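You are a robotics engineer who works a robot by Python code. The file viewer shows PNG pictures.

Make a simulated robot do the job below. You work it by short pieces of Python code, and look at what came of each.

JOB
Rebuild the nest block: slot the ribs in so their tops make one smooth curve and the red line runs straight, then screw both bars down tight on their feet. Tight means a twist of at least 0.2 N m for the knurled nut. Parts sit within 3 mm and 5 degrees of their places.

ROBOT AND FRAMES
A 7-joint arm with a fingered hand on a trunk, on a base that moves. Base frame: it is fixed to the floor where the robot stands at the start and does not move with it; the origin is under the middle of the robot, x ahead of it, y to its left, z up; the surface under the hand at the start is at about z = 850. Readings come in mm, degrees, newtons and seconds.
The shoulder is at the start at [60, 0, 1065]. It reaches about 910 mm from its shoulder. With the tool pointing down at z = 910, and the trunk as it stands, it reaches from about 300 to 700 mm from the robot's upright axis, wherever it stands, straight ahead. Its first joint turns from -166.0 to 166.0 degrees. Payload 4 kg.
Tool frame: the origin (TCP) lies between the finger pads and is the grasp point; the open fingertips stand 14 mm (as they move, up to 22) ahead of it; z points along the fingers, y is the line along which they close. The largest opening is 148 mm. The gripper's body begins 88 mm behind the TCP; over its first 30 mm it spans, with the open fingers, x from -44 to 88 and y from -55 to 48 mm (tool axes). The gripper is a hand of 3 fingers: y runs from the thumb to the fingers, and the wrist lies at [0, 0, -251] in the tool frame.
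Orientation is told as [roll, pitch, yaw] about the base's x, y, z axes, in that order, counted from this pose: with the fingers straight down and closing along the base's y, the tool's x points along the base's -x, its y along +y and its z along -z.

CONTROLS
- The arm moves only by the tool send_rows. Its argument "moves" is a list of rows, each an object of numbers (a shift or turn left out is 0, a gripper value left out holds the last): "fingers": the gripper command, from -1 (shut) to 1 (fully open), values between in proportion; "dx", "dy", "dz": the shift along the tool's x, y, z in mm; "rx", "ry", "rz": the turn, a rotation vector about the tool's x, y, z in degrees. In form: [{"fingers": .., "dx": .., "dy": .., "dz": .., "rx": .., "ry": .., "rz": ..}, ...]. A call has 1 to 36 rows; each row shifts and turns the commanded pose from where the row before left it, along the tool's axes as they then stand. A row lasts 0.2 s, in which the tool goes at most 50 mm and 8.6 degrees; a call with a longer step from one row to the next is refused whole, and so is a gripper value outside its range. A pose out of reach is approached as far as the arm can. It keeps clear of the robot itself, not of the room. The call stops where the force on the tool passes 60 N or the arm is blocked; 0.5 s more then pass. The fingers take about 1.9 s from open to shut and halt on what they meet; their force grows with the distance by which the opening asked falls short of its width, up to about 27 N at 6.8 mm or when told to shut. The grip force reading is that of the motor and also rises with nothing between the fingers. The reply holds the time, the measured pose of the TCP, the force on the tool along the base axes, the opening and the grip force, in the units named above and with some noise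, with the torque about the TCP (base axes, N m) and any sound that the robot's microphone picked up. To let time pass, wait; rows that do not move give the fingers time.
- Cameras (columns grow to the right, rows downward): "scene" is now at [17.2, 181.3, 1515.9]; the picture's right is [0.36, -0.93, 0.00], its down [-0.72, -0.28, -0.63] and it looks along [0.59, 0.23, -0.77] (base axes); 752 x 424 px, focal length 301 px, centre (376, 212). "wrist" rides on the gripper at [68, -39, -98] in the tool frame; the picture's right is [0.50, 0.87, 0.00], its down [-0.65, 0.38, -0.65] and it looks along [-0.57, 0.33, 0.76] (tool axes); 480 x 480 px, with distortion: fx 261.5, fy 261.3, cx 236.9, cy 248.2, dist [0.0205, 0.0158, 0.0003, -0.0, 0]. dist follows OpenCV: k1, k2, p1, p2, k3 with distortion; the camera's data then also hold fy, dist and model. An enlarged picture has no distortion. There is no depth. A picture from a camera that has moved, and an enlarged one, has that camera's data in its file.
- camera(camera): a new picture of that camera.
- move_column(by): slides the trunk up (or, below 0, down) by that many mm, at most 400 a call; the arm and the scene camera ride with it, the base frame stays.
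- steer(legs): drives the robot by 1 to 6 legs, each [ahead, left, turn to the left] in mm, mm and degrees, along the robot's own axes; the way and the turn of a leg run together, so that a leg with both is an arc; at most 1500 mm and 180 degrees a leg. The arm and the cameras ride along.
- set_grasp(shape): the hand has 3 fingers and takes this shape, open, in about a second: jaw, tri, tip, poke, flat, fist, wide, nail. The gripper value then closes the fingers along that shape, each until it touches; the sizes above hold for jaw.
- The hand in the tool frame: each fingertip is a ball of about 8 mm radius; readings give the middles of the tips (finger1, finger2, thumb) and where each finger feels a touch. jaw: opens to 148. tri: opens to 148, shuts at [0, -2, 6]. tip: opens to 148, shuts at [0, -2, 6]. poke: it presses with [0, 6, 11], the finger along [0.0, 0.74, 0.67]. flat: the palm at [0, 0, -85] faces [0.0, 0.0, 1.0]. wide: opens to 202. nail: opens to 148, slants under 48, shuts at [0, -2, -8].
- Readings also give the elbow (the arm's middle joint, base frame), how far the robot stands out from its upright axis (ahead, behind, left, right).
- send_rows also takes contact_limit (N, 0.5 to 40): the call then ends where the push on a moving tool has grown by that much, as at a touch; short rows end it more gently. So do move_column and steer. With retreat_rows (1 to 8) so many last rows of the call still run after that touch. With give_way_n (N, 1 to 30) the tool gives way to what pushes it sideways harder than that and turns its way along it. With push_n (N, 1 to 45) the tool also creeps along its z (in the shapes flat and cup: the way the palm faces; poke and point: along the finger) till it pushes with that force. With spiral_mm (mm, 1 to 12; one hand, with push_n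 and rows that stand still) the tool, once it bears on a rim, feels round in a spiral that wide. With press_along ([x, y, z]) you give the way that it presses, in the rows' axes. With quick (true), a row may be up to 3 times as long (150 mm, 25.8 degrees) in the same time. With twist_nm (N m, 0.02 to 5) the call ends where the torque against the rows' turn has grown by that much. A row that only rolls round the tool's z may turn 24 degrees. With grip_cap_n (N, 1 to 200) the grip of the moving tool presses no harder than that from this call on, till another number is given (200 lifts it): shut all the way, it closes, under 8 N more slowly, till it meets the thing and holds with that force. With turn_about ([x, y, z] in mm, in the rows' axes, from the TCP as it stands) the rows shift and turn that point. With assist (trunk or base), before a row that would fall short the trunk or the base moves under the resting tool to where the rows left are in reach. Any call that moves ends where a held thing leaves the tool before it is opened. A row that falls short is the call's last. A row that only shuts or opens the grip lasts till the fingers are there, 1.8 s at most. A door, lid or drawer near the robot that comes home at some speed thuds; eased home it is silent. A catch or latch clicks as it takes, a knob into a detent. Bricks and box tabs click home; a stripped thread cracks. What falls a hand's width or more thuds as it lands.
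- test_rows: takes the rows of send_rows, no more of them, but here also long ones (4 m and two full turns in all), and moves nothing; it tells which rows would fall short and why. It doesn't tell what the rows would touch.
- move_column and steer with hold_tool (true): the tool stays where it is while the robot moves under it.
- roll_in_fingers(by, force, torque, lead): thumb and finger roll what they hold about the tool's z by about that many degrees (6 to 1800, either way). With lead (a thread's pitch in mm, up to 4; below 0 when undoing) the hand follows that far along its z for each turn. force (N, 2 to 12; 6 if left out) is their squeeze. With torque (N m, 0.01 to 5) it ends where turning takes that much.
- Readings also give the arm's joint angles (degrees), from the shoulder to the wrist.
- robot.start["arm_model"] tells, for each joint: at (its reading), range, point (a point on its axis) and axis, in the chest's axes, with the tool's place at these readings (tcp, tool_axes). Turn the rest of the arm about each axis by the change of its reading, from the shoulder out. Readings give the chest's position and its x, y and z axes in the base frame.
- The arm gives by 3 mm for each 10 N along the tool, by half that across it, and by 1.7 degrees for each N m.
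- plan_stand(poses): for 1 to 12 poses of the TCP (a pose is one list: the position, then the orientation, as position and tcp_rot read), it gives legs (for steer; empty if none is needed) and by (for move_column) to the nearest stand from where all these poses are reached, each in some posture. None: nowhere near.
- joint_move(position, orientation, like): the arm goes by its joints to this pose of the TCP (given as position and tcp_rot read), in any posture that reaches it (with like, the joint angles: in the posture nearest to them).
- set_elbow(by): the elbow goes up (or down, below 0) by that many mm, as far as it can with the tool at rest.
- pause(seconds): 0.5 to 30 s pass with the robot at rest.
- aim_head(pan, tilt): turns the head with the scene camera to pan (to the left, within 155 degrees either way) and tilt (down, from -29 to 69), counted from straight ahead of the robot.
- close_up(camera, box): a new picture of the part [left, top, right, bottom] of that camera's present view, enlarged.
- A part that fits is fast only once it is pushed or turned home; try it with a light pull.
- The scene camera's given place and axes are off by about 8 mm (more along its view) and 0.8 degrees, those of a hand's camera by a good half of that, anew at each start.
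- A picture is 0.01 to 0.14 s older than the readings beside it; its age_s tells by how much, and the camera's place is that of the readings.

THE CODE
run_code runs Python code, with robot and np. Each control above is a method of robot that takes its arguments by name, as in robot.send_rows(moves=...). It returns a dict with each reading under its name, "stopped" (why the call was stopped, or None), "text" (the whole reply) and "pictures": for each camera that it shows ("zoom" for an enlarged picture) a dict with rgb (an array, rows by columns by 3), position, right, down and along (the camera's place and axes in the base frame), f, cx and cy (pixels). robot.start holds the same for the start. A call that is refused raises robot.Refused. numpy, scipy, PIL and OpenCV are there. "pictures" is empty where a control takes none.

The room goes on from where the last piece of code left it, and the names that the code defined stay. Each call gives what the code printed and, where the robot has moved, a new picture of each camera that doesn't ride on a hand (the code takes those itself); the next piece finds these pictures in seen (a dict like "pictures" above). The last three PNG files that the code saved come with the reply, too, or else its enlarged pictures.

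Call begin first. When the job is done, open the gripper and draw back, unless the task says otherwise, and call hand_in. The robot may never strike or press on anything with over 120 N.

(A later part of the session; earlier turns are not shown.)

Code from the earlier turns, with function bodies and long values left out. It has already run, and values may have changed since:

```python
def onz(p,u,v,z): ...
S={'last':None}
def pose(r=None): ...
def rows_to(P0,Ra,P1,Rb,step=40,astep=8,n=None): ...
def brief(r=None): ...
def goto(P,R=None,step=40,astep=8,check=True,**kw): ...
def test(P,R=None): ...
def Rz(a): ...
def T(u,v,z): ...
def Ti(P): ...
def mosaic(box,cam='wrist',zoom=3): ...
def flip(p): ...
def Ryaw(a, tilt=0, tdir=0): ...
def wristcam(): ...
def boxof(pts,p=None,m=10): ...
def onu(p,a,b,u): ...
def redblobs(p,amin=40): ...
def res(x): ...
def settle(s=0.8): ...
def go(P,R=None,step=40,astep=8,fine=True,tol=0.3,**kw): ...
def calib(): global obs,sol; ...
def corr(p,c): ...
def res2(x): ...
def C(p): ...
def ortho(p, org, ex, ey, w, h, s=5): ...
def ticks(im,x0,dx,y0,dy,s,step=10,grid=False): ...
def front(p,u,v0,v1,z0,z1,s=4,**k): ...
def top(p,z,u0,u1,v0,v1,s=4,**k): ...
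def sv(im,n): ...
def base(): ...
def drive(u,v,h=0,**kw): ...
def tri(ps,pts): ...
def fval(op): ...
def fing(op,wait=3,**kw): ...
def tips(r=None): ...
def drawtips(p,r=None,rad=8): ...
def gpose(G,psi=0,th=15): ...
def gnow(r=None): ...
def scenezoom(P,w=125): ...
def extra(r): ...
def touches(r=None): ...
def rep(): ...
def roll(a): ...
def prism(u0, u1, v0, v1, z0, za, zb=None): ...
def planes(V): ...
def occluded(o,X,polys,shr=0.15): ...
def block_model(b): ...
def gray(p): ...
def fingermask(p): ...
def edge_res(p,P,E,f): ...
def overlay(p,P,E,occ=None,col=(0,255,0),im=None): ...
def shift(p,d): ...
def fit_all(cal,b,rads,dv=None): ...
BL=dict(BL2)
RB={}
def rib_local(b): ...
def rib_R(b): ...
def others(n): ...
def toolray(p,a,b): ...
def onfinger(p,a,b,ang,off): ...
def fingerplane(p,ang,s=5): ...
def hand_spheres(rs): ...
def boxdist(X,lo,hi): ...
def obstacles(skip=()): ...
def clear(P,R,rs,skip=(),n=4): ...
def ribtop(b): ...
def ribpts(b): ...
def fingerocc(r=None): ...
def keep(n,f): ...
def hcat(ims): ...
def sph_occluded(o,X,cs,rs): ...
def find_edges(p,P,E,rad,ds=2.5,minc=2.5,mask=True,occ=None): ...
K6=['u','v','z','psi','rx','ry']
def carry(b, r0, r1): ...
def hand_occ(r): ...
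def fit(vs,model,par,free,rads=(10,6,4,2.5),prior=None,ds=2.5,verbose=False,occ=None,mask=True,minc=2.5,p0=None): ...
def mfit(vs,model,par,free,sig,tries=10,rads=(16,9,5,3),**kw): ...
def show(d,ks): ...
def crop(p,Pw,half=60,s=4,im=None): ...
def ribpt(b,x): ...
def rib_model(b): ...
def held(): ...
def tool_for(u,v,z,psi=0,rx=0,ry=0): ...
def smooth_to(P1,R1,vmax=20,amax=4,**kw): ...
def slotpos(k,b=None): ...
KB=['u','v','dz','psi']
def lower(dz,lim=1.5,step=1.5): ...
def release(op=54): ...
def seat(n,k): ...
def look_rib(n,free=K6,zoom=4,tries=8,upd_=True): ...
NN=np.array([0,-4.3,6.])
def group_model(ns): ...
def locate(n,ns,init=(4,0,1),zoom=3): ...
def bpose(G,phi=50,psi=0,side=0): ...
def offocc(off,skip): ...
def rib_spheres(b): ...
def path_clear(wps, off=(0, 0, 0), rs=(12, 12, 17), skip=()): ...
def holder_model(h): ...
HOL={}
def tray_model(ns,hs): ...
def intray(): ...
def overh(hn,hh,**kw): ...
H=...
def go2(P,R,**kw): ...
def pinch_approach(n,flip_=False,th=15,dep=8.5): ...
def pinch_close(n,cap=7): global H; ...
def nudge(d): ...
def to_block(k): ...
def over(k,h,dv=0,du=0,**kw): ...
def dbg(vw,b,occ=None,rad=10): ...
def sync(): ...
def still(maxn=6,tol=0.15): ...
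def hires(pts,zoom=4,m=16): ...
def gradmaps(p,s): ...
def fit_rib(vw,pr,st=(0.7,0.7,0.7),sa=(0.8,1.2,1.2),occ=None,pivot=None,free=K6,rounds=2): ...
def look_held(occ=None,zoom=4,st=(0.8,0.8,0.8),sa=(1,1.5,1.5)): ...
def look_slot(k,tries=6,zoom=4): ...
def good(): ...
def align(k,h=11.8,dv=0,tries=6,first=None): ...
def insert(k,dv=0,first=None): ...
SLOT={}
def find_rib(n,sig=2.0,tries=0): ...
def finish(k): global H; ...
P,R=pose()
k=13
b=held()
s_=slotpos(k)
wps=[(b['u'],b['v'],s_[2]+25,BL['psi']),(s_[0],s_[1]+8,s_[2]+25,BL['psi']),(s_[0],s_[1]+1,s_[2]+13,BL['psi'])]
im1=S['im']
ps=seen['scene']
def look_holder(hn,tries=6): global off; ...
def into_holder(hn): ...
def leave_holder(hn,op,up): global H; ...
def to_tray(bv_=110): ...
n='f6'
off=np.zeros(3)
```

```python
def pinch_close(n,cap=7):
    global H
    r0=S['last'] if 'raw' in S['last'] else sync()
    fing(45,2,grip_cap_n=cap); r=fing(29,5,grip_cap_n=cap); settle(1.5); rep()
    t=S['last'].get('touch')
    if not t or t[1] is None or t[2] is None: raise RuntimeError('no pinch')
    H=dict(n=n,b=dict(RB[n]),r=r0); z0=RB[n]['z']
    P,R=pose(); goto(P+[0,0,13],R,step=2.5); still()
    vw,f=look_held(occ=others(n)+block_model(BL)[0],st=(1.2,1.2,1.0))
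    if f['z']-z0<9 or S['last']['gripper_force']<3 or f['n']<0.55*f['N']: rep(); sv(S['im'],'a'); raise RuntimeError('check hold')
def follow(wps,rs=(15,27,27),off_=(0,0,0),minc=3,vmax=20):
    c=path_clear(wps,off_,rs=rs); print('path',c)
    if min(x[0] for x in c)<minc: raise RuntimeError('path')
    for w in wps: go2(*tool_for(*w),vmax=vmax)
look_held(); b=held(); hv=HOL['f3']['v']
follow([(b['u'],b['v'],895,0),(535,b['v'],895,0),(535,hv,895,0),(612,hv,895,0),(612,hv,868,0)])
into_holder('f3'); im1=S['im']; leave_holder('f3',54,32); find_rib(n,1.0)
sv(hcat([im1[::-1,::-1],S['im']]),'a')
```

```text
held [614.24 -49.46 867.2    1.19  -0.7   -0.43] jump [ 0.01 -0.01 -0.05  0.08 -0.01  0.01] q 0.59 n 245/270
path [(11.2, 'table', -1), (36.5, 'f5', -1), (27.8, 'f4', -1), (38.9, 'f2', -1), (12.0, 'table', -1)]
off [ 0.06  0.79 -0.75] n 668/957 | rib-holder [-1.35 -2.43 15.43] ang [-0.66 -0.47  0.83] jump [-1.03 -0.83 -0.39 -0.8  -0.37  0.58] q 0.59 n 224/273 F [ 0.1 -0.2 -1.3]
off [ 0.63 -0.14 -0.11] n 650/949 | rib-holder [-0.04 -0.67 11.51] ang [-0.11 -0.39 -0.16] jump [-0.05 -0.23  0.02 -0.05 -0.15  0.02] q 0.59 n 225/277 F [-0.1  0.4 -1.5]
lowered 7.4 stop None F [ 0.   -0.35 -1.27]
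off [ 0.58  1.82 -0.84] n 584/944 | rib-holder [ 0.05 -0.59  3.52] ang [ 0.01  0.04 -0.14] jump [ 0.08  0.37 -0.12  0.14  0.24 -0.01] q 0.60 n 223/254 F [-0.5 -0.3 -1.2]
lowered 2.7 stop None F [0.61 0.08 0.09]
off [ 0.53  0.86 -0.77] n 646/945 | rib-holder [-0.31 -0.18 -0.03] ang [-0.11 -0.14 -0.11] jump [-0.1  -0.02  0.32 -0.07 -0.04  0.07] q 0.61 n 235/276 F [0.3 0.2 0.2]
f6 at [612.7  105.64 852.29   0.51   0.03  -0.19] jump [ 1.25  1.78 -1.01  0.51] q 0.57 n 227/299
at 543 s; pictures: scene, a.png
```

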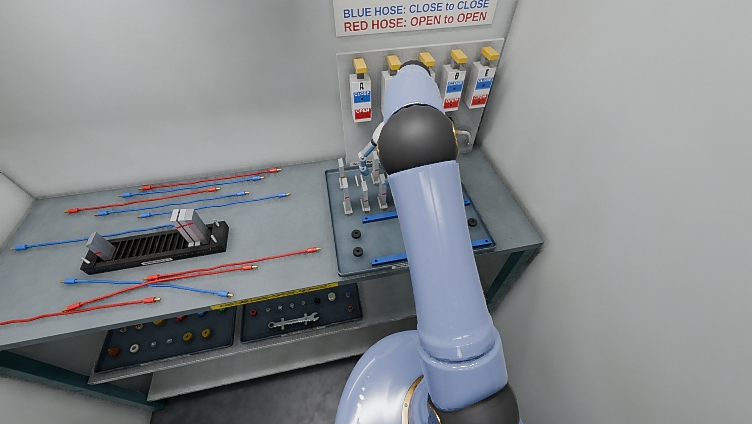

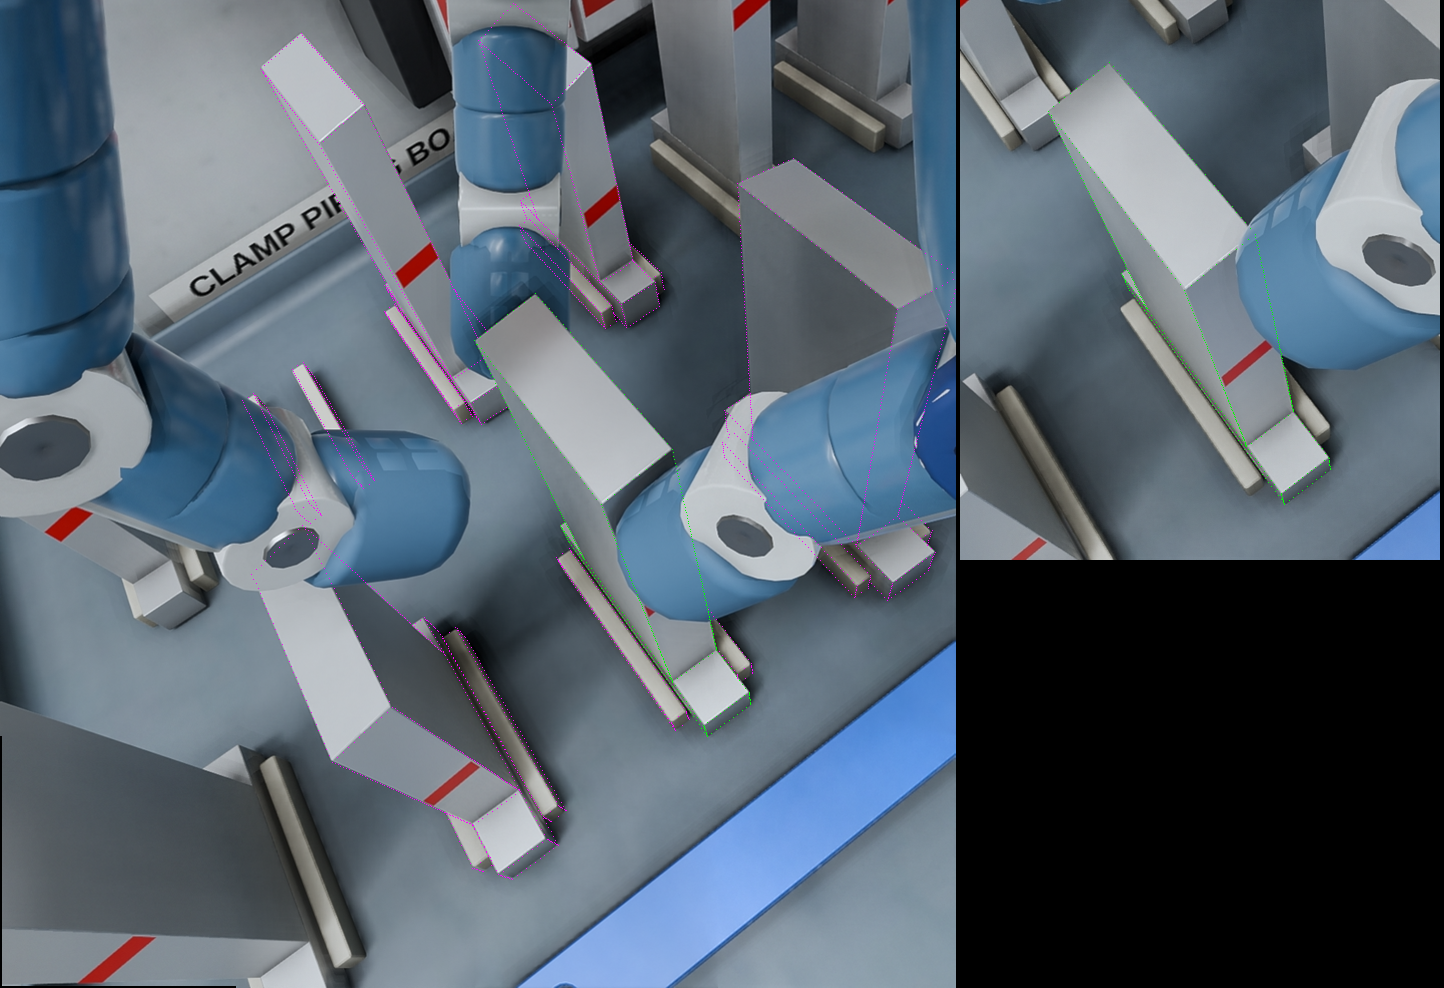

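```python
def deliver(k,dv=0):
    b=held(); b0=base()[0][1]; ps=180 if abs(b['psi'])>90 else 0
    follow([(b['u'],b['v'],895,ps),(490,b['v'],905,ps),(475,b0,905,ps)])
    if ps:
        smooth_to(*tool_for(475,b0,905,270),amax=6); smooth_to(*tool_for(475,b0,905,359.9),amax=6)
    s_=slotpos(k); r=drive(0,float(np.clip(s_[1]+10,560,790))); still(); print('base',base())
    if r['stopped']: raise RuntimeError('drive')
    look_held(); s_=slotpos(k)
    follow([(490,s_[1]+10,s_[2]+38,BL['psi']),(s_[0],s_[1]+10,s_[2]+38,BL['psi'])],minc=2)
    look_slot(k); good(); over(k,13,1.0,vmax=8)
    e,a=insert(k,dv); S['im2']=S['im']; finish(k); sv(hcat([S['im2'],S['im']]),'a')
def hover_to(n,flip_=False,th=15):
    g=gnow(); P,R=pose()
    if g[2]<1000: smooth_to(P+[0,0,1000-g[2]],R)
    t=ribtop(RB[n]); go2(*gpose([t[0],t[1],1000],180 if flip_ else 0,th),vmax=30,amax=6)
n='f7'; hover_to(n,th=12); pinch_approach(n,False,12); print('elbow',Ti(S['last']['elbow']),S['last']['stands out']); pinch_close(n)
deliver(12)
```

```text
clear [(33.7, 'b7', 11), (46.3, 'f5', 2)]
f7 at [ 611.   -102.82  852.57    0.31    0.07    0.05] jump [-1.2   0.9  -0.93  0.31] q 0.60 n 284/354
f7 at [ 612.31 -103.57  852.58    0.22    0.1    -0.04] jump [ 1.32 -0.75  0.01 -0.09] q 0.59 n 225/328
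pinch point error [-0.68  0.53  0.15]
elbow [ 339.03   31.65 1242.8 ] [679.0, 312.0, 325.0, 305.0]
34.5 gf 7.0 F [ 0.2 -0.1 -0. ] tips [[612.1, -75.1, 959.6], [637.1, -101.0, 950.1], [589.8, -101.3, 950.3]] touch [None, [633.1, -101.6, 950.7], [595.9, -101.7, 950.3]]
held [ 611.6  -100.98  865.18    1.55   -0.68   -0.05] jump [-0.82  0.58  0.25  1.4  -0.79 -0.05] q 0.59 n 256/292
path [(9.2, 'table', -1), (39.0, 'table', -1), (49.0, 'table', -1)]
base (array([  3.78, 652.79]), -0.6000000000000014)
held [473.05 653.01 905.16  -1.37   0.07  -0.06] jump [-0.08 -0.88 -0.36 -0.93 -0.3  -0.03] q 0.53 n 210/264
path [(37.7, 'f3', -1), (12.8, 'f3', -1)]
blk [571.22 713.9   -0.25   0.61] n 206/313 | rib-slot [ 2.84 10.03 39.46] ang [ 0.5  -0.21 -0.2 ] jump [-0.05 -0.28 -0.1  -0.04 -0.16  0.03] q 0.59 n 215/263 F [-0.1  0.1 -1.4]
blk [571.26 713.08  -0.39   0.67] n 269/307 | rib-slot [ 0.67  1.59 12.89] ang [ 0.09 -0.23 -0.07] jump [-0.02  0.15  0.15  0.12  0.02  0.06] q 0.66 n 244/275 F [-0.5  0.3 -1.4]
blk [571.18 713.45   0.05   0.63] n 216/317 | rib-slot [-1.17 -0.28 11.56] ang [0.27 0.29 0.29] jump [ 0.04 -0.13 -0.06 -0.   -0.08 -0.01] q 0.65 n 244/278 F [-0.  -0.4 -1.3]
blk [570.77 711.96   0.12   0.7 ] n 268/320 | rib-slot [ 0.27 -0.06 11.99] ang [-0.42 -0.06  0.03] jump [-0.03  0.21  0.07  0.    0.12 -0.  ] q 0.66 n 244/274 F [ 0.  -0.3 -1.7]
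lowered 8.5 stop None F [-0.26  0.01 -0.93]
blk [571.43 713.16   0.13   0.78] n 260/314 | rib-slot [ 0.76 -0.06  3.73] ang [-0.47 -0.39  0.06] jump [-0.22 -0.5   0.06 -0.06 -0.31  0.1 ] q 0.64 n 215/298 F [-0.3 -0.2 -1.4]
lowered 4.0 stop stopped in row 5: the force on the tool changed by as much as was asked; the commanded pose now lies on the row's line, as far along as the tool got F [-0.58  0.01 -1.44]
blk [570.19 711.77   0.81   0.72] n 253/316 | rib-slot [ 0.76 -0.1   0.44] ang [-0.58 -0.21  0.38] jump [-0.2   0.35 -0.09 -0.07  0.22  0.28] q 0.67 n 251/285 F [-0.1  0.3 -0.9]
f7 at [571.99 639.34 867.53   0.48  -0.01  -0.05] jump [ 0.9  -0.44 -0.21 -0.24] q 0.65 n 267/311
at 597 s; pictures: scene, a.png
```

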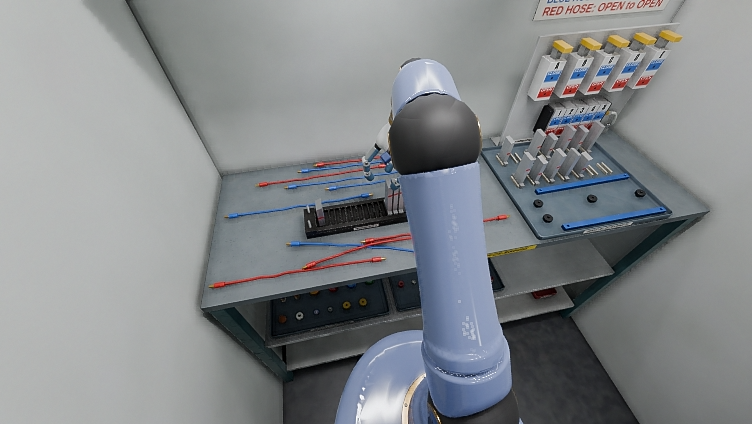

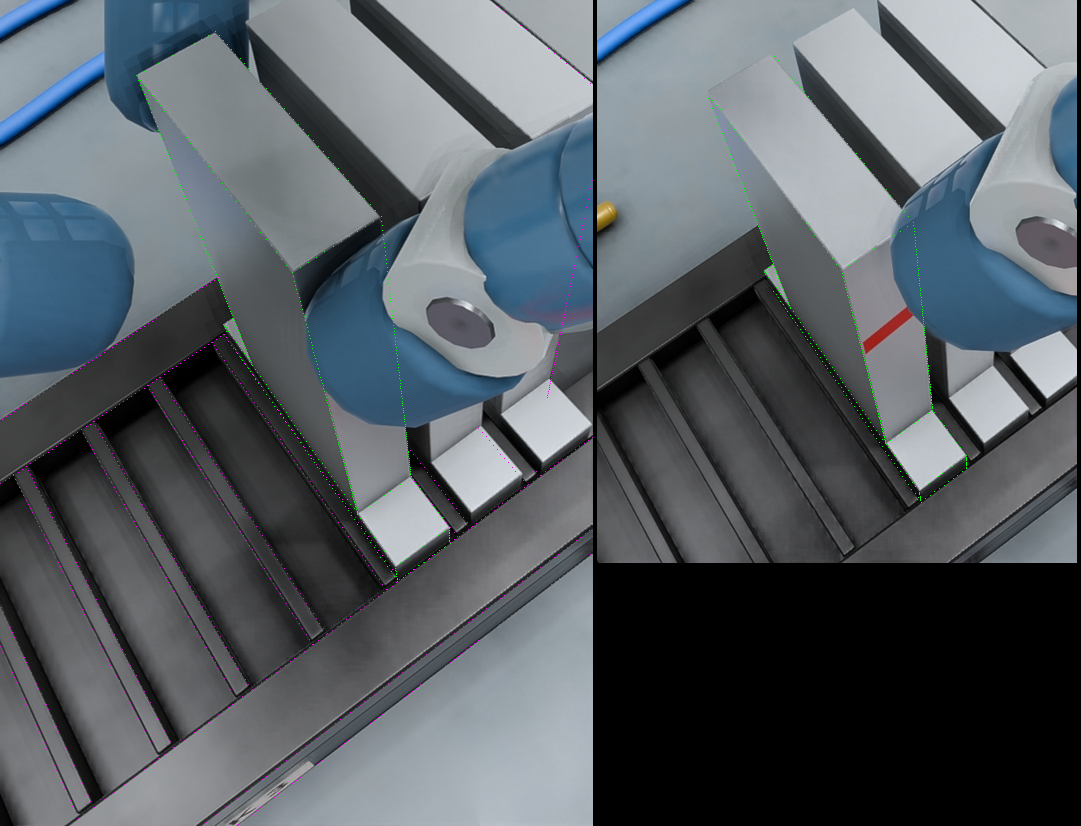

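```python
def elbow_ok():
    e=Ti(S['last']['elbow'])
    if e[1]<-190: raise RuntimeError('elbow near wall %s'%e)
    return e
def near(n,d=60): return [k_ for k_ in intray() if abs(RB[k_]['v']-RB[n]['v'])<d]
def locate(n,ns=None,init=None,zoom=3.3):
    global off
    still(); init=off if init is None else init; ns=ns or near(n)
    mm=mosaic([110,70,400,370],zoom=zoom); mm['state']=S['last']; gray(mm); vw=C(mm)
    hs=[k_ for k_ in HOL if abs(HOL[k_]['v']-RB[n]['v'])<60]; mdl=tray_model(ns,hs)
    g=mfit([vw],mdl,dict(du=init[0],dv=init[1],dz=init[2],g=7.0,w=3.95),['du','dv','dz'],[2,1.5,1.5],tries=10,occ=[V+T(*init) for k_ in intray() if k_ not in ns for V in rib_model(RB[k_])[0]])
    off=np.array([g['du'],g['dv'],g['dz']]); b=RB[n]; pr={**b,'u':b['u']+off[0],'v':b['v']+off[1],'z':b['z']+off[2]}
    f=fit_rib(vw,pr,(0.8,0.8,0.6),(0.4,0.15,0.15),occ=offocc(off,n),free=K6[:4],rounds=1); S['tf']=f
    print('off',off,'n %d/%d'%(g['n'],g['N']),'| rib vs group',np.array([f[k_]-pr[k_] for k_ in K6[:4]]),'q %.2f n %d/%d'%(f['q'],f['n'],f['N']),'elbow',elbow_ok().round())
    S['im']=overlay(vw,*rib_model(f),im=overlay(vw,*mdl(g),col=(255,0,255)))
    if g['n']<0.5*g['N'] or f['n']<0.55*f['N']: sv(S['im'],'a'); raise RuntimeError('poor fit')
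    return f
GOFF=np.array([-3.5,-0.3,-17.5])
def back_approach(n,side):
    global off
    G=ribtop(RB[n])+GOFF; c=clear(*bpose(G,50,0,side),[23]*3,skip=[n],n=3); print('clear',c)
    if c[0][0]<2.4: raise RuntimeError('no room')
    fing(30,1,grip_cap_n=200); off=np.array([3,0.3,1.2])
    go2(T(530,G[1],1060),Ryaw(-179.9),vmax=35,amax=8); elbow_ok()
    go2(*bpose(G+[-40,0,80],50,0,side),vmax=30,amax=7); elbow_ok()
    go2(*bpose(G+off+[-8,0,52],50,0,side)); f=locate(n)
    GG=lambda d: bpose(ribtop(S['tf'])+GOFF+d,50,0,side)
    smooth_to(*GG([-5,0,42])); locate(n)
    for d in ([-5,0,20],[-4,0,0],[0,0,0]):
        r=goto(*GG(d),step=2.5,contact_limit=1.5)
        if r['stopped']: rep(); raise RuntimeError('touched')
        locate(n)
    for i in range(2):
        P,R=pose(); d=Ti(P+R@NN)-(ribtop(S['tf'])+GOFF)
        if abs(d[0])<1.5 and abs(d[1])<1.0 and abs(d[2])<1.5: break
        smooth_to(*GG([0,0,0])); locate(n)
    P,R=pose(); print('grip point error',Ti(P+R@NN)-(ribtop(S['tf'])+GOFF))
def back_close(n):
    global H
    r0=S['last']; fing(24,3,grip_cap_n=10); fing(8,5,grip_cap_n=10); settle(1); rep()
    t=S['last'].get('touch')
    if not t or t[2] is None or (t[0] is None and t[1] is None): raise RuntimeError('no grip')
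    H=dict(n=n,b=dict(S['tf']),r=r0); z0=S['tf']['z']
    P,R=pose(); goto(P+[0,0,14],R,step=2.5); still()
    vw,f=look_held(occ=offocc(off,n),st=(1.2,1.2,1.0),sa=(1.2,1.2,2.0))
    if f['z']-z0<9 or S['last']['gripper_force']<3 or f['n']<0.55*f['N']: rep(); sv(S['im'],'a'); raise RuntimeError('check hold')
to_tray(90)
n='b5'; back_approach(n,2); sv(S['im'],'a'); rep()
```

```text
base (array([-5.55, 89.8 ]), -0.7000000000000011) [550.0, 311.0, 325.0, 320.0]
clear [(4.2, 'valves', 2), (11.5, 'b4', 21), (16.4, 'b6', 12)]
off [3.73 0.34 1.28] n 438/703 | rib vs group [ 0.59 -0.58 -1.17  0.02] q 0.54 n 188/221 elbow [ 252.   71. 1340.]
off [ 2.33 -0.65  1.07] n 409/661 | rib vs group [ 0.58 -0.5  -1.03  0.14] q 0.56 n 218/256 elbow [ 260.   66. 1332.]
off [2.15 1.24 1.59] n 343/631 | rib vs group [ 0.76 -0.53 -1.06  0.08] q 0.57 n 211/267 elbow [ 276.   68. 1325.]
off [3.06 0.65 0.32] n 365/603 | rib vs group [ 0.36 -0.43 -0.65 -0.18] q 0.57 n 235/278 elbow [ 283.   74. 1315.]
off [ 3.01 -0.66  1.11] n 330/548 | rib vs group [ 0.46 -0.36 -0.72  0.01] q 0.56 n 214/273 elbow [ 281.   75. 1313.]
grip point error [-0.26  0.    0.37]
29.4 gf 0.3 F [ 0.3  0.2 -0. ] tips [[728.1, -16.5, 957.4], [704.5, -16.4, 928.2], [715.3, 17.5, 943.0]] touch [None, None, None]
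at 628 s; pictures: scene, a.png
```

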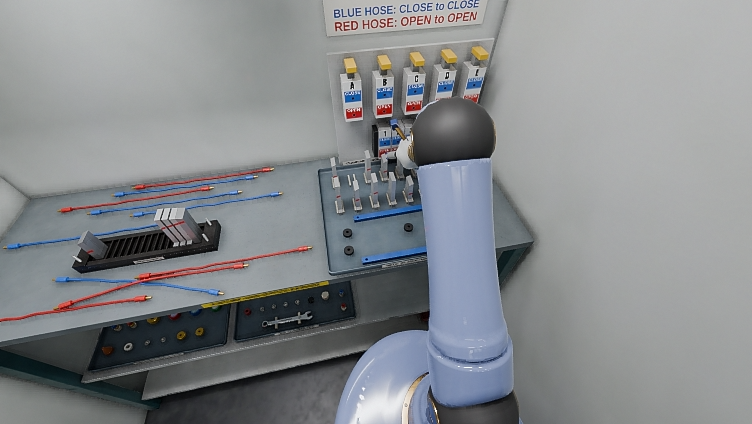

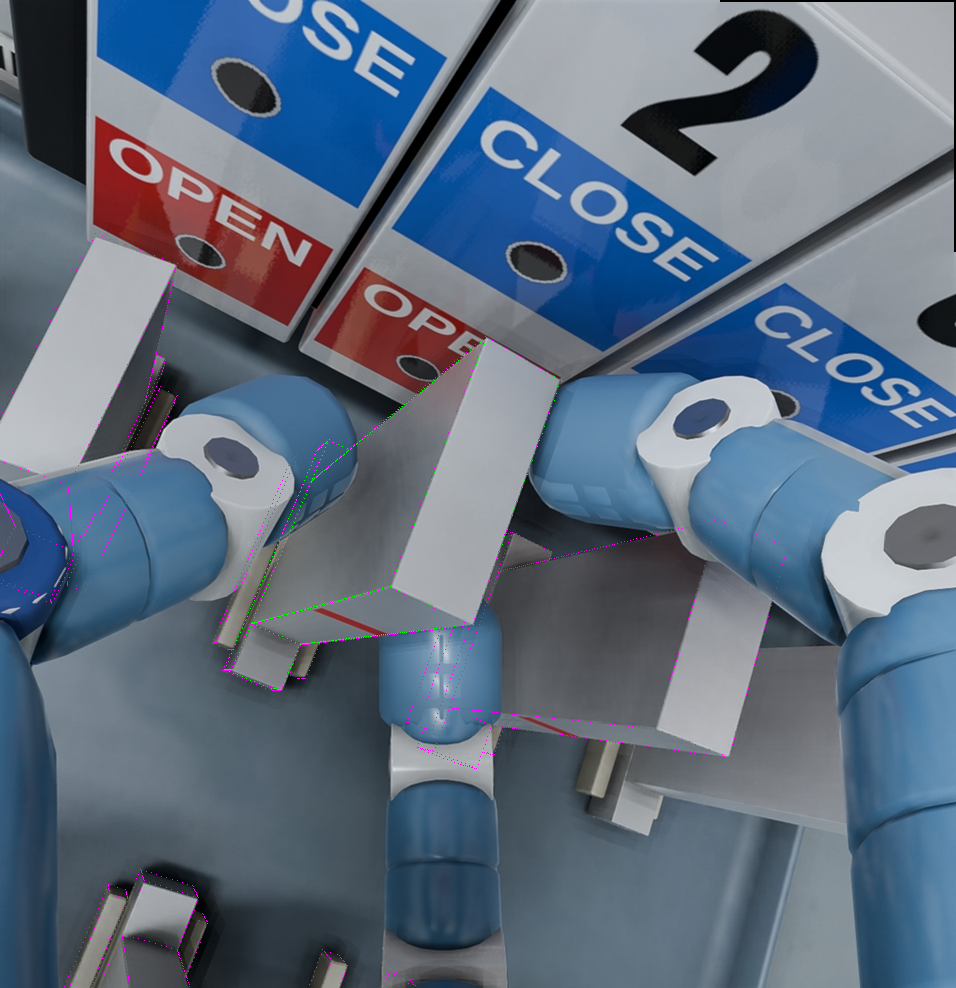

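```python
def back_move(n,hn):
    b=held(); ps=180 if abs(b['psi'])>90 else 0; h=HOL[hn]; hu,hv=h['u']+off[0],h['v']+off[1]
    low=[(700,b['v'],878,ps),(664+off[0],b['v'],885,ps),(664+off[0],hv,885,ps),(hu,hv,885,ps),(hu,hv,869,ps)]
    high=[(695,b['v'],880,ps),(685,b['v'],975,ps),(hu,hv,975,ps),(hu,hv,869,ps)]
    c=path_clear(low,off,rs=(10,10,17)); wps=low if min(x[0] for x in c)>=7 else high
    c=path_clear(wps,off,rs=(10,10,17)); print('path',len(wps),c)
    if min(x[0] for x in c)<4: raise RuntimeError('path')
    P,R=tool_for(hu,hv,854,ps); c=clear(P-T(*off),R,[23]*3,skip=[n]); print('open clear',c)
    if c[0][0]<2.5: raise RuntimeError('no room to open')
    for w in wps: go2(*tool_for(*w),vmax=15); elbow_ok()
    look_held(occ=offocc(off,n),st=(1,1,1),sa=(1.2,1.5,3.0))
    into_holder(hn); S['im2']=S['im']; leave_holder(hn,30,55)
    P,R=pose(); smooth_to(P+T(-25,0,35),R)
back_close(n); back_move(n,'f6'); sv(S['im2'],'a')
```

```text
13.5 gf 9.5 F [-0.1  0.1  0.4] tips [[720.0, -10.1, 948.1], [710.8, -10.2, 938.5], [716.4, 12.0, 942.2]] touch [[720.4, -4.4, 948.7], [711.5, -4.1, 937.8], [716.3, 8.7, 941.8]]
held [721.13   0.55 867.87  -1.51  -0.83  -0.99] jump [ 0.95  0.16  0.05 -1.47 -0.87 -0.88] q 0.57 n 203/244
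path 4 [(4.9, 'valves', -1), (22.0, 'valves', -1), (30.0, 'valves', -1), (11.9, 'table', -1)]
open clear [(17.7, 'f5', 21), (48.4, 'f4', 20), (59.5, 'table', 12), (65.4, 'b6', 2)]
held [614.72 -54.96 869.85   0.1   -0.56  -0.4 ] jump [ 0.19 -0.14 -0.13 -0.05 -0.09 -0.09] q 0.59 n 222/242
off [ 1.41 -0.03  1.46] n 516/850 | rib-holder [ 1.36 -3.08 14.97] ang [ 0.11 -0.56 -0.41] jump [ 0.05 -0.   -0.01  0.02  0.   -0.02] q 0.60 n 222/244 F [ 0.  -0.  -1.3]
off [2.11 0.13 1.2 ] n 544/901 | rib-holder [ 0.65 -0.21 11.7 ] ang [0.14 0.06 0.03] jump [ 0.05 -0.02  0.02 -0.03 -0.02 -0.03] q 0.60 n 215/231 F [-0.3  0.3 -1.4]
lowered 9.7 stop None F [ 0.08 -0.21 -1.36]
off [ 2.43 -0.19  0.85] n 554/907 | rib-holder [0.8  0.25 3.14] ang [ 0.11  0.05 -0.13] jump [ 0.02 -0.06 -0.01  0.   -0.03 -0.01] q 0.58 n 203/230 F [ 0.3 -0.1 -1.3]
lowered 3.7 stop stopped in row 5: the force on the tool changed by as much as was asked; the commanded pose now lies on the row's line, as far along as the tool got F [ 0.74 -0.01  1.17]
off [ 2.1  -0.79  0.63] n 481/899 | rib-holder [ 0.78  0.3  -0.12] ang [ 0.13 -0.03  0.06] jump [-0.07 -0.15  0.29  0.07 -0.14  0.13] q 0.58 n 210/237 F [ 0.7 -0.3  1.7]
at 663 s; pictures: scene, a.png
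```

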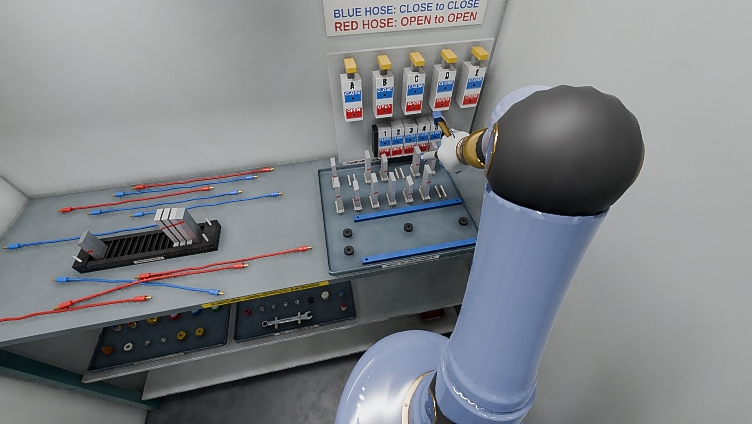

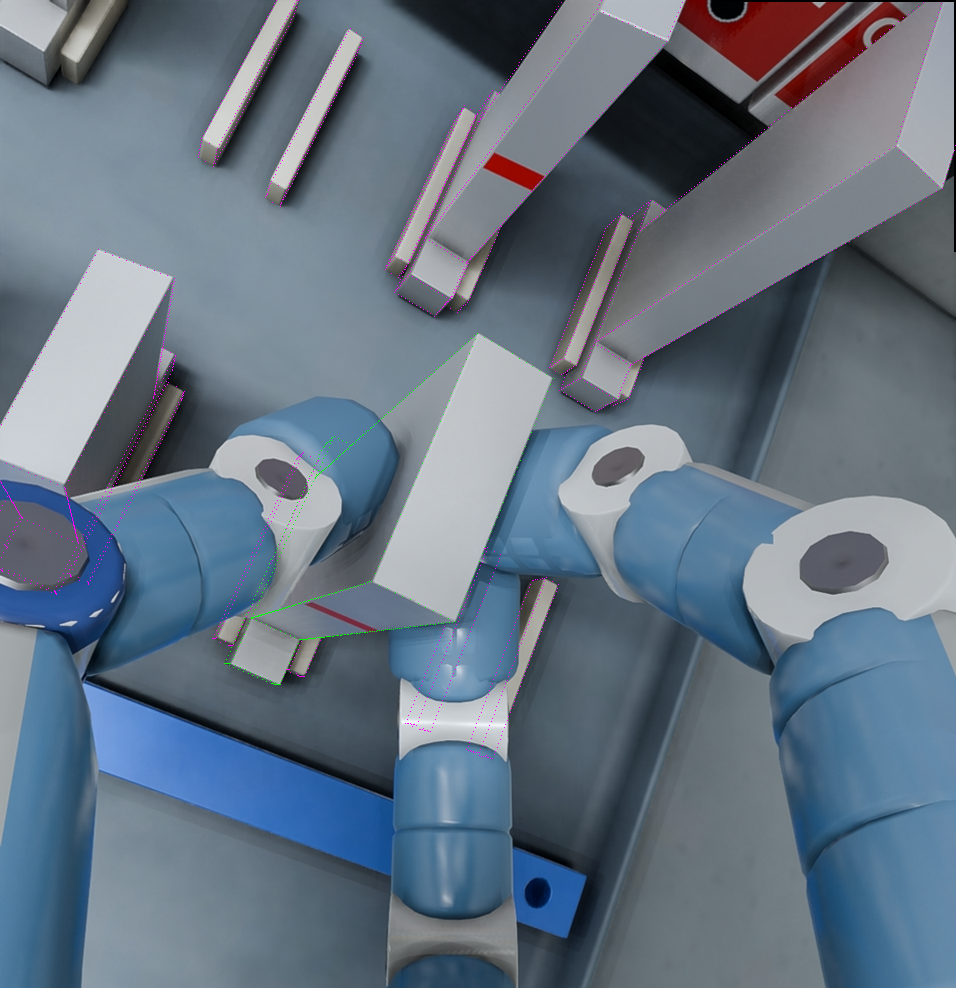

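```python
def untilt(n,flip_=False,th=15):
    v_=RB[n]['v']; go2(T(570,v_,1045),Ryaw(-179.9),vmax=30,amax=7); fing(54,1,grip_cap_n=200)
    if not flip_: go2(T(580,v_,1030),Ryaw(-100),vmax=30,amax=8)
    hover_to(n,flip_,th); elbow_ok()
untilt(n); pinch_approach(n,False,15); pinch_close(n); deliver(11)
```

```text
clear [(24.7, 'f5', 2), (35.5, 'b6', 11)]
b5 at [613.29 -50.14 852.36   0.24   0.11   0.02] jump [ 0.48  1.61 -0.94  0.24] q 0.59 n 278/325
b5 at [613.37 -49.63 853.51   0.24   0.03   0.  ] jump [ 0.08  0.51  1.15 -0.01] q 0.60 n 265/329
b5 at [611.89 -51.45 852.52   0.12   0.01  -0.05] jump [-1.48 -1.82 -0.99 -0.12] q 0.55 n 250/326
pinch point error [ 0.17 -0.07 -0.15]
35.2 gf 7.2 F [0.3 0.1 0. ] tips [[613.1, -22.9, 961.7], [637.3, -48.9, 950.9], [590.4, -49.6, 951.2]] touch [None, [630.4, -48.6, 951.6], [596.2, -50.1, 951.1]]
held [613.41 -50.89 867.68  -0.34  -0.84   0.1 ] jump [-0.33 -0.24  0.31 -0.54 -0.89  0.16] q 0.58 n 240/277
path [(11.7, 'table', -1), (37.9, 'f5', -1), (49.0, 'table', -1)]
base (array([ -2.48, 656.51]), -0.20000000000000107)
held [479.71 665.97 904.14   0.16  -0.03  -0.53] jump [ 0.72 -0.49 -0.27 -0.25 -0.19 -0.29] q 0.54 n 235/256
path [(37.0, 'f7', -1), (12.8, 'f7', -1)]
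blk [570.67 712.09   0.84   0.66] n 242/306 | rib-slot [-0.93  9.75 38.67] ang [-0.03 -0.11  0.05] jump [-0.03 -0.22  0.03 -0.11 -0.13 -0.01] q 0.61 n 239/269 F [ 0.5 -0.1 -1.1]
blk [570.7  712.75  -0.97   0.7 ] n 252/301 | rib-slot [-0.89  1.39 14.3 ] ang [1.   0.24 0.85] jump [-0.91  1.23 -0.03  1.13  0.35  0.84] q 0.65 n 238/267 F [ 0.2  0.3 -1.2]
blk [570.3  712.38  -0.55   0.72] n 262/315 | rib-slot [ 0.17  0.48 11.7 ] ang [0.45 0.07 0.15] jump [ 0.09 -0.21  0.05  0.21 -0.18 -0.07] q 0.67 n 245/277 F [-0.1  0.2 -1.4]
lowered 6.3 stop None F [ 0.12  0.12 -1.27]
blk [571.27 712.18  -0.08   0.81] n 188/272 | rib-slot [-0.51  2.64  5.02] ang [-0.07  0.06 -0.14] jump [ 0.06 -0.23 -0.04 -0.45 -0.04 -0.1 ] q 0.66 n 208/292 F [-0.   0.1 -1.4]
lowered 5.7 stop stopped in row 7: the force on the tool changed by as much as was asked; the commanded pose now lies on the row's line, as far along as the tool got F [-0.16  0.27 -0.8 ]
blk [569.98 712.83  -0.95   0.76] n 269/313 | rib-slot [ 0.45 -0.08  0.72] ang [-0.09  0.33  0.11] jump [-0.14  0.6   0.09 -0.04  0.35  0.1 ] q 0.67 n 212/275 F [-0.1  0.  -0.6]
b5 at [571.44 657.3  866.94   1.05   0.01   0.02] jump [0.72 0.46 0.96 0.29] q 0.63 n 232/259
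at 723 s; pictures: scene, a.png
```

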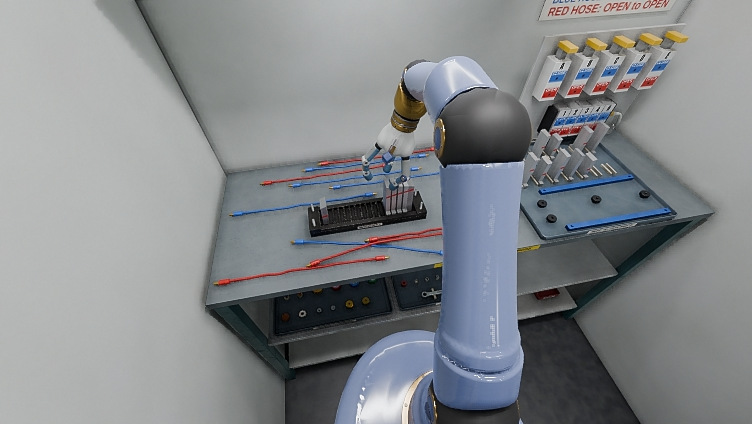

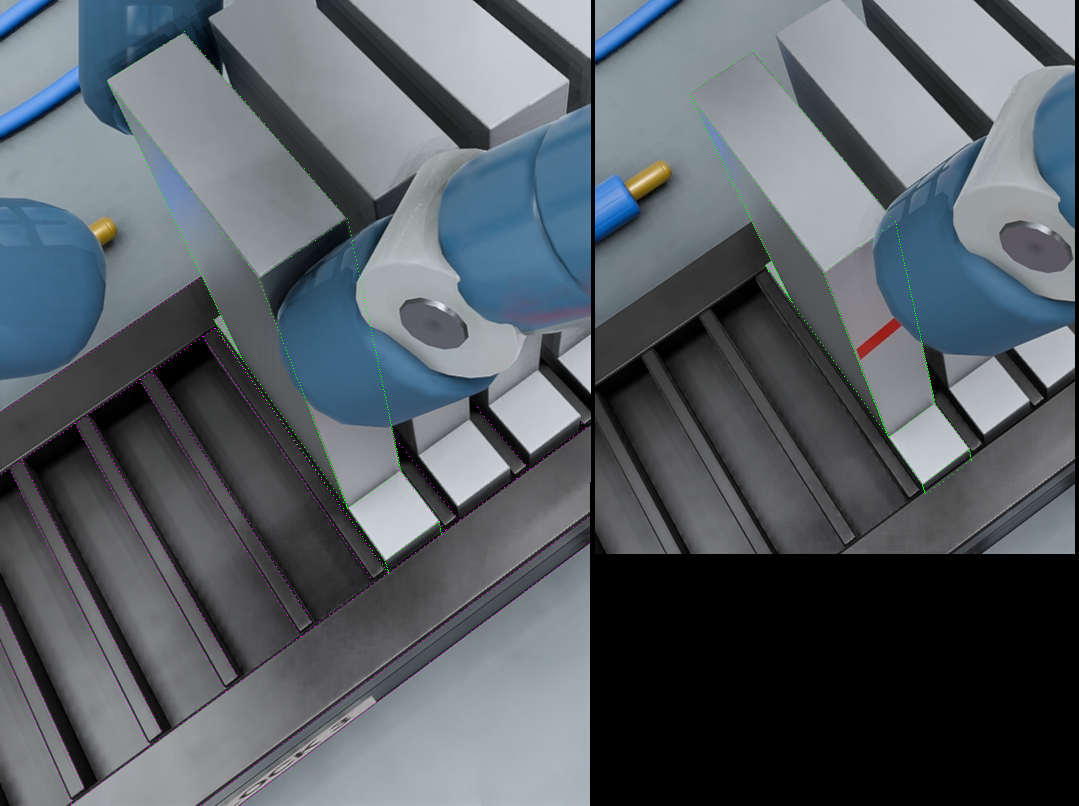

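```python
BL0=dict(u=570.7,v=712.6,dz=0.0,psi=0.75)
def look_slot(k,tries=12,zoom=4):
    still(); pr=held(); s_=slotpos(k)
    ex=[T(s_[0]+du,s_[1]+dv_,875) for du in (-44,44) for dv_ in (-20,55)]
    vw=hires(ribpts(pr)+ex,zoom=zoom,m=8); oc=others(H['n'])
    f=fit_rib(vw,pr,occ=oc+block_model(BL)[0][:6])
    g=mfit([vw],block_model,{**BL,**BL0},KB,[1,1.2,.5,.1],occ=oc+rib_model(f)[0],prior={'dz':1.0,'psi':8},ds=3,tries=tries,rads=(10,6,4,2.5))
    BL.update({k_:g[k_] for k_ in KB}); H.update(b=f,r=S['last']); held()
    s_=slotpos(k); e=np.array([f['u'],f['v'],f['z']])-s_; ps=f['psi']-BL['psi']
    print('blk',np.array([g[k_] for k_ in KB]),'n %d/%d'%(g['n'],g['N']),'| rib-slot',e,'ang',np.array([ps,f['rx'],f['ry']]),'q %.2f n %d/%d'%(f['q'],f['n'],f['N']),'F',Ti(S['last']['mean force']).round(1))
    im=overlay(vw,*block_model(BL),occ=oc+rib_model(f)[0],col=(255,0,255)); im=overlay(vw,*rib_model(f),im=im,occ=oc+block_model(BL)[0][:6])
    S['im']=im[::-1,::-1]; S['vw']=vw; S['q']=(f['q'],f['n']/max(1,f['N']),g['n']); return e,np.array([ps,f['rx'],f['ry']])
to_tray(200); n='f1'; hover_to(n); pinch_approach(n,False,15); pinch_close(n); deliver(10)
```

```text
base (array([ -2.47, 204.  ]), -0.5) [551.0, 312.0, 328.0, 315.0]
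clear [(34.5, 'f2', 12), (37.8, 'b1', 11)]
f1 at [613.51 207.72 853.    -0.09  -0.02  -0.03] jump [ 1.9   0.17 -0.5  -0.09] q 0.60 n 285/328
f1 at [612.03 209.86 853.85   0.02   0.04   0.03] jump [-1.48  2.14  0.85  0.11] q 0.59 n 278/328
f1 at [613.28 208.89 853.03  -0.02   0.    -0.14] jump [ 1.26 -0.97 -0.83 -0.04] q 0.58 n 277/338
pinch point error [-0.03 -0.74 -0.07]
34.9 gf 6.9 F [-0.4 -0.3 -0.1] tips [[611.7, 234.0, 961.1], [636.2, 209.2, 950.2], [589.6, 208.4, 950.9]] touch [None, [630.8, 210.9, 951.1], [595.7, 208.8, 950.5]]
held [612.84 208.88 865.72  -0.72  -1.09   0.22] jump [-0.32 -0.4   0.37 -0.79 -1.14  0.17] q 0.60 n 258/299
path [(9.7, 'table', -1), (39.0, 'table', -1), (49.0, 'table', -1)]
base (array([ -0.25, 687.26]), -0.5)
held [479.09 687.   905.65   1.19   0.    -0.54] jump [ 0.68 -0.3  -0.06  0.92 -0.1  -0.65] q 0.57 n 231/285
path [(36.7, 'b5', -1), (12.8, 'b5', -1)]
blk [571.19 712.18  -0.33   0.81] n 262/326 | rib-slot [-0.68  9.04 36.61] ang [-0.1  -0.64  0.1 ] q 0.63 n 262/291 F [-0.2 -0.1 -1.6]
blk [571.76 712.9    0.11   0.78] n 288/345 | rib-slot [-2.17 -0.41 13.07] ang [-1.   -0.63  1.72] q 0.68 n 261/311 F [ 0.   0.2 -1.1]
blk [570.29 713.75  -0.79   0.74] n 291/347 | rib-slot [ 0.42  0.12 12.06] ang [ 0.25 -0.1  -0.03] q 0.69 n 254/311 F [-0.3 -0.2 -1.3]
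lowered 1.8 stop stopped in row 4: the force on the tool changed by as much as was asked; the commanded pose now lies on the row's line, as far along as the tool got F [-0.05  0.15  0.06]
blk [570.63 712.41  -1.67   0.73] n 283/350 | rib-slot [ 2.75  1.39 10.83] ang [ 2.31 -0.07 -1.85] q 0.64 n 260/307 F [0.2 0.1 0. ]
not in; up again
blk [570.79 713.    -0.38   0.76] n 275/342 | rib-slot [ 2.4   1.21 14.8 ] ang [ 1.96 -0.06 -1.61] q 0.67 n 254/308 F [ 0.   0.1 -1.3]
blk [571.22 712.93   0.1    0.69] n 279/350 | rib-slot [ 0.26  0.46 11.27] ang [-0.04  0.21 -0.15] q 0.69 n 269/312 F [ 0.  -0.3 -1.2]
lowered 7.5 stop None F [-0.23 -0.1  -1.63]
blk [571.43 712.32  -1.25   0.75] n 291/351 | rib-slot [-0.4  -0.22  3.99] ang [-0.63  0.01 -0.21] q 0.68 n 237/299 F [-0.2 -0.  -1.2]
lowered 2.0 stop stopped in row 6: the force on the tool changed by as much as was asked; the commanded pose now lies on the row's line, as far along as the tool got F [-0.34  0.04 -0.85]
blk [571.17 712.13  -0.38   0.76] n 291/342 | rib-slot [ 0.23 -0.22  1.14] ang [-0.72 -0.09  0.05] q 0.68 n 234/302 F [ 0.3  0.  -1.1]
f1 at [571.06 672.88 868.07   0.71   0.03   0.01] jump [-0.64  0.74  1.52 -0.04] q 0.66 n 251/269
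at 786 s; pictures: scene, a.png
```

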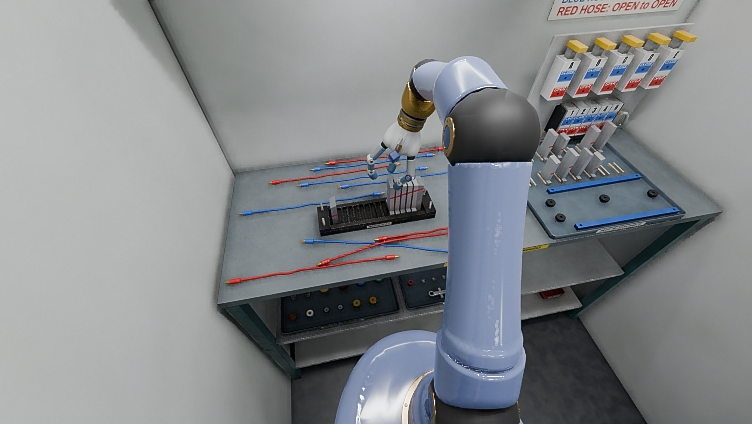

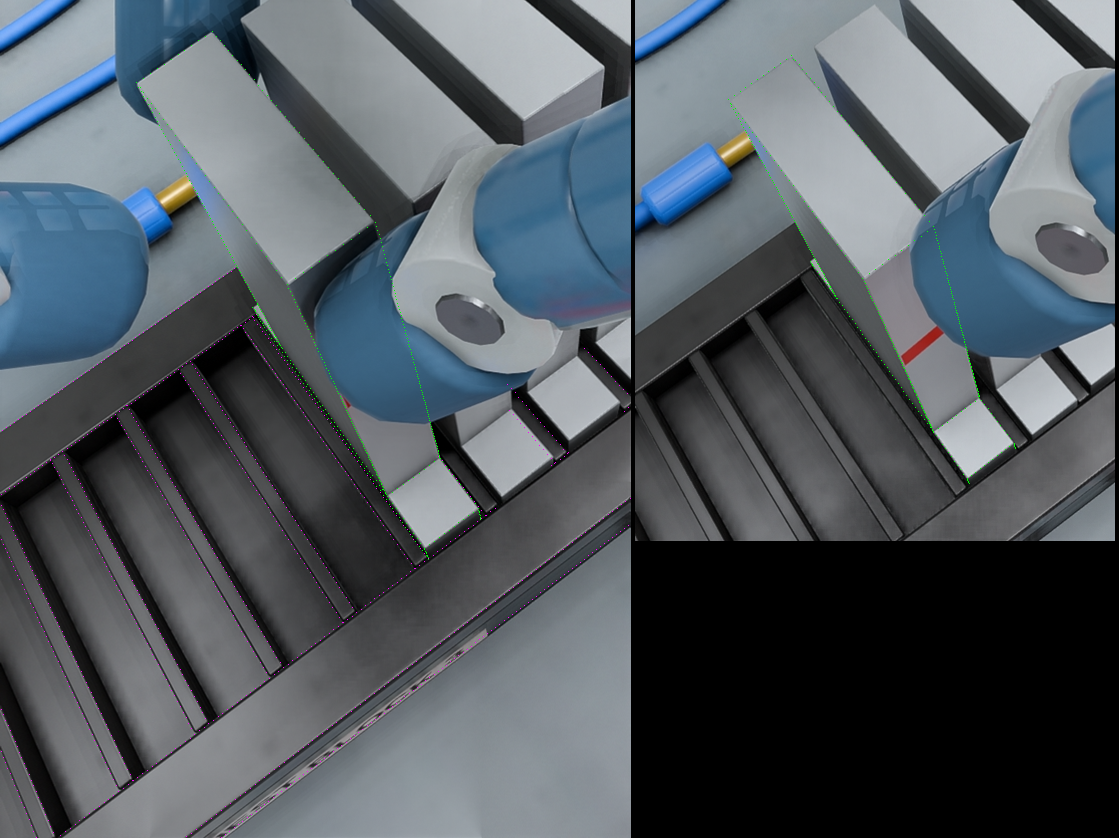

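```python
to_tray(90); n='b7'; GOFF=np.array([-4.5,-0.3,-17.5]); back_approach(n,7); sv(S['im'],'a'); rep()
```

```text
base (array([-0.05, 89.07]), -0.3000000000000007) [547.0, 311.0, 326.0, 315.0]
clear [(3.9, 'valves', 2), (5.3, 'b6', 21), (38.5, 'clamps', 0)]
off [2.23 0.51 0.87] n 252/391 | rib vs group [ 0.61 -0.23 -0.88  0.15] q 0.56 n 194/248 elbow [ 257.  -23. 1317.]
off [1.69 0.46 1.23] n 252/388 | rib vs group [ 0.4  -0.14 -0.65  0.29] q 0.56 n 219/260 elbow [ 256.  -31. 1316.]
off [2.37 0.76 0.  ] n 273/413 | rib vs group [ 0.24 -0.17 -0.15 -0.02] q 0.56 n 213/274 elbow [ 265.  -41. 1304.]
off [3.   0.96 1.52] n 312/446 | rib vs group [ 0.11 -0.2   0.04 -0.12] q 0.57 n 250/280 elbow [ 267.  -43. 1295.]
off [ 2.05  0.11 -0.37] n 280/420 | rib vs group [ 0.09 -0.12 -0.28 -0.09] q 0.54 n 230/283 elbow [ 271.  -48. 1296.]
grip point error [-0.48  0.42 -0.05]
30.7 gf 0.0 F [ 0.5 -0.1 -0.3] tips [[728.2, -118.6, 954.6], [701.6, -119.1, 925.1], [712.3, -85.3, 941.8]] touch [None, None, None]
at 818 s; pictures: scene, a.png
```

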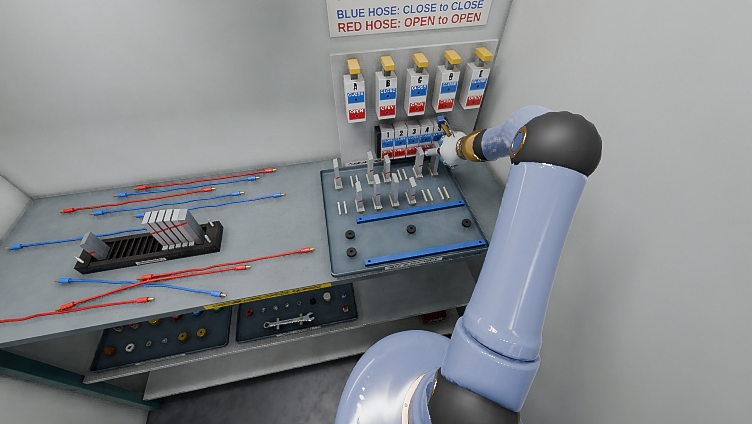

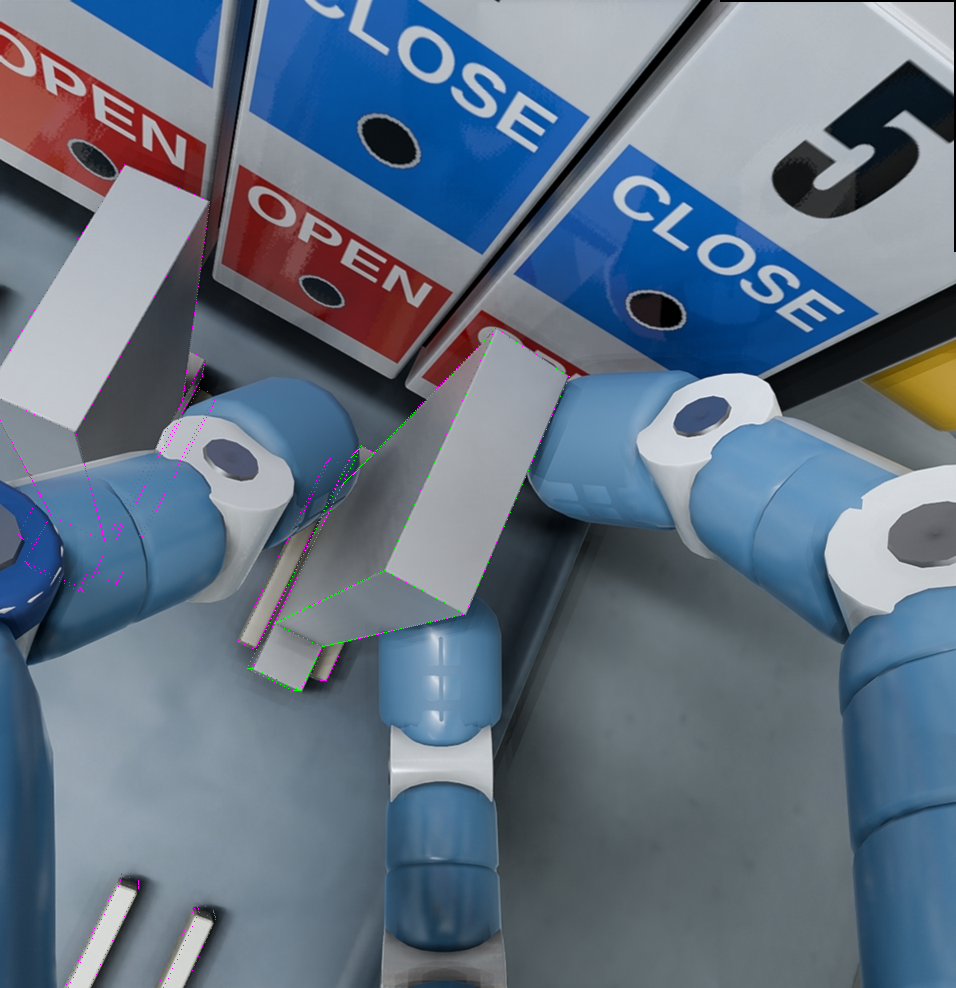

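```python
back_close(n); back_move(n,'f6'); im2=S['im2']
untilt(n,True,15); pinch_approach(n,True,15); print(S['last']['joint angles']); sv(hcat([im2,S['im']]),'a')
```

```text
15.5 gf 9.8 F [-0.3 -0.4  0.2] tips [[719.7, -113.5, 948.7], [710.2, -113.4, 937.3], [714.1, -90.0, 941.6]] touch [[721.2, -106.9, 944.1], [712.9, -107.9, 935.4], [714.4, -95.1, 942.4]]
held [ 719.83 -100.08  867.4   181.82    1.2     0.11] jump [-0.33  4.43  0.05  1.79  1.42  0.1 ] q 0.50 n 229/249
path 4 [(5.2, 'valves', -1), (20.9, 'valves', -1), (29.1, 'valves', -1), (13.4, 'table', -1)]
open clear [(18.6, 'f5', 22), (50.4, 'f4', 20), (59.3, 'table', 12), (67.1, 'b6', 2)]
held [612.23 -54.06 870.5  178.79  -0.6    0.53] jump [-1.02 -1.73  0.05 -1.22 -0.64  0.7 ] q 0.56 n 212/227
off [1.63 1.12 0.7 ] n 413/743 | rib-holder [-1.42 -3.44 16.5 ] ang [-1.21 -0.61  0.54] jump [-0.   -0.02  0.01  0.   -0.01  0.01] q 0.56 n 222/227 F [-0.1  0.2 -1.5]
off [1.92 0.87 0.45] n 444/787 | rib-holder [ 0.62 -0.48 11.36] ang [-0.26 -0.33  0.01] jump [-0.07  0.02  0.01 -0.02  0.01  0.04] q 0.58 n 236/246 F [ 0.5 -0.1 -1.3]
lowered 7.6 stop None F [ 0.08  0.1  -1.01]
off [ 2.41 -0.31  0.19] n 453/809 | rib-holder [-0.28 -0.19  4.04] ang [-0.33 -0.35  0.06] jump [ 0.02 -0.03 -0.04  0.02 -0.01 -0.01] q 0.57 n 235/243 F [ 0.4  0.1 -1.4]
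lowered 4.9 stop stopped in row 6: the force on the tool changed by as much as was asked; the commanded pose now lies on the row's line, as far along as the tool got F [-0.14  0.21 -1.39]
off [2.63 0.77 0.81] n 492/791 | rib-holder [ 0.76 -0.68  0.12] ang [-0.18 -0.58 -0.07] jump [-0.02 -0.34  0.09  0.07 -0.24  0.01] q 0.55 n 224/238 F [-0.1 -0.1 -1.3]
clear [(35.2, 'b6', 21), (36.6, 'clamps', 50)]
b7 at [612.73 -52.84 852.09 179.1   -0.04   0.02] jump [-0.06 -1.09 -1.21 -0.9 ] q 0.54 n 234/310
b7 at [612.13 -52.54 852.7  179.08  -0.02  -0.  ] jump [-0.61  0.3   0.61 -0.02] q 0.55 n 223/311
b7 at [611.83 -52.34 852.84 179.03  -0.    -0.04] jump [-0.3   0.19  0.13 -0.05] q 0.56 n 236/320
pinch point error [ 0.01 -0.1   0.17]
[-8.3, 44.8, -29.3, 71.4, 5.9, 64.6, 135.1]
at 868 s; pictures: scene, a.png
```

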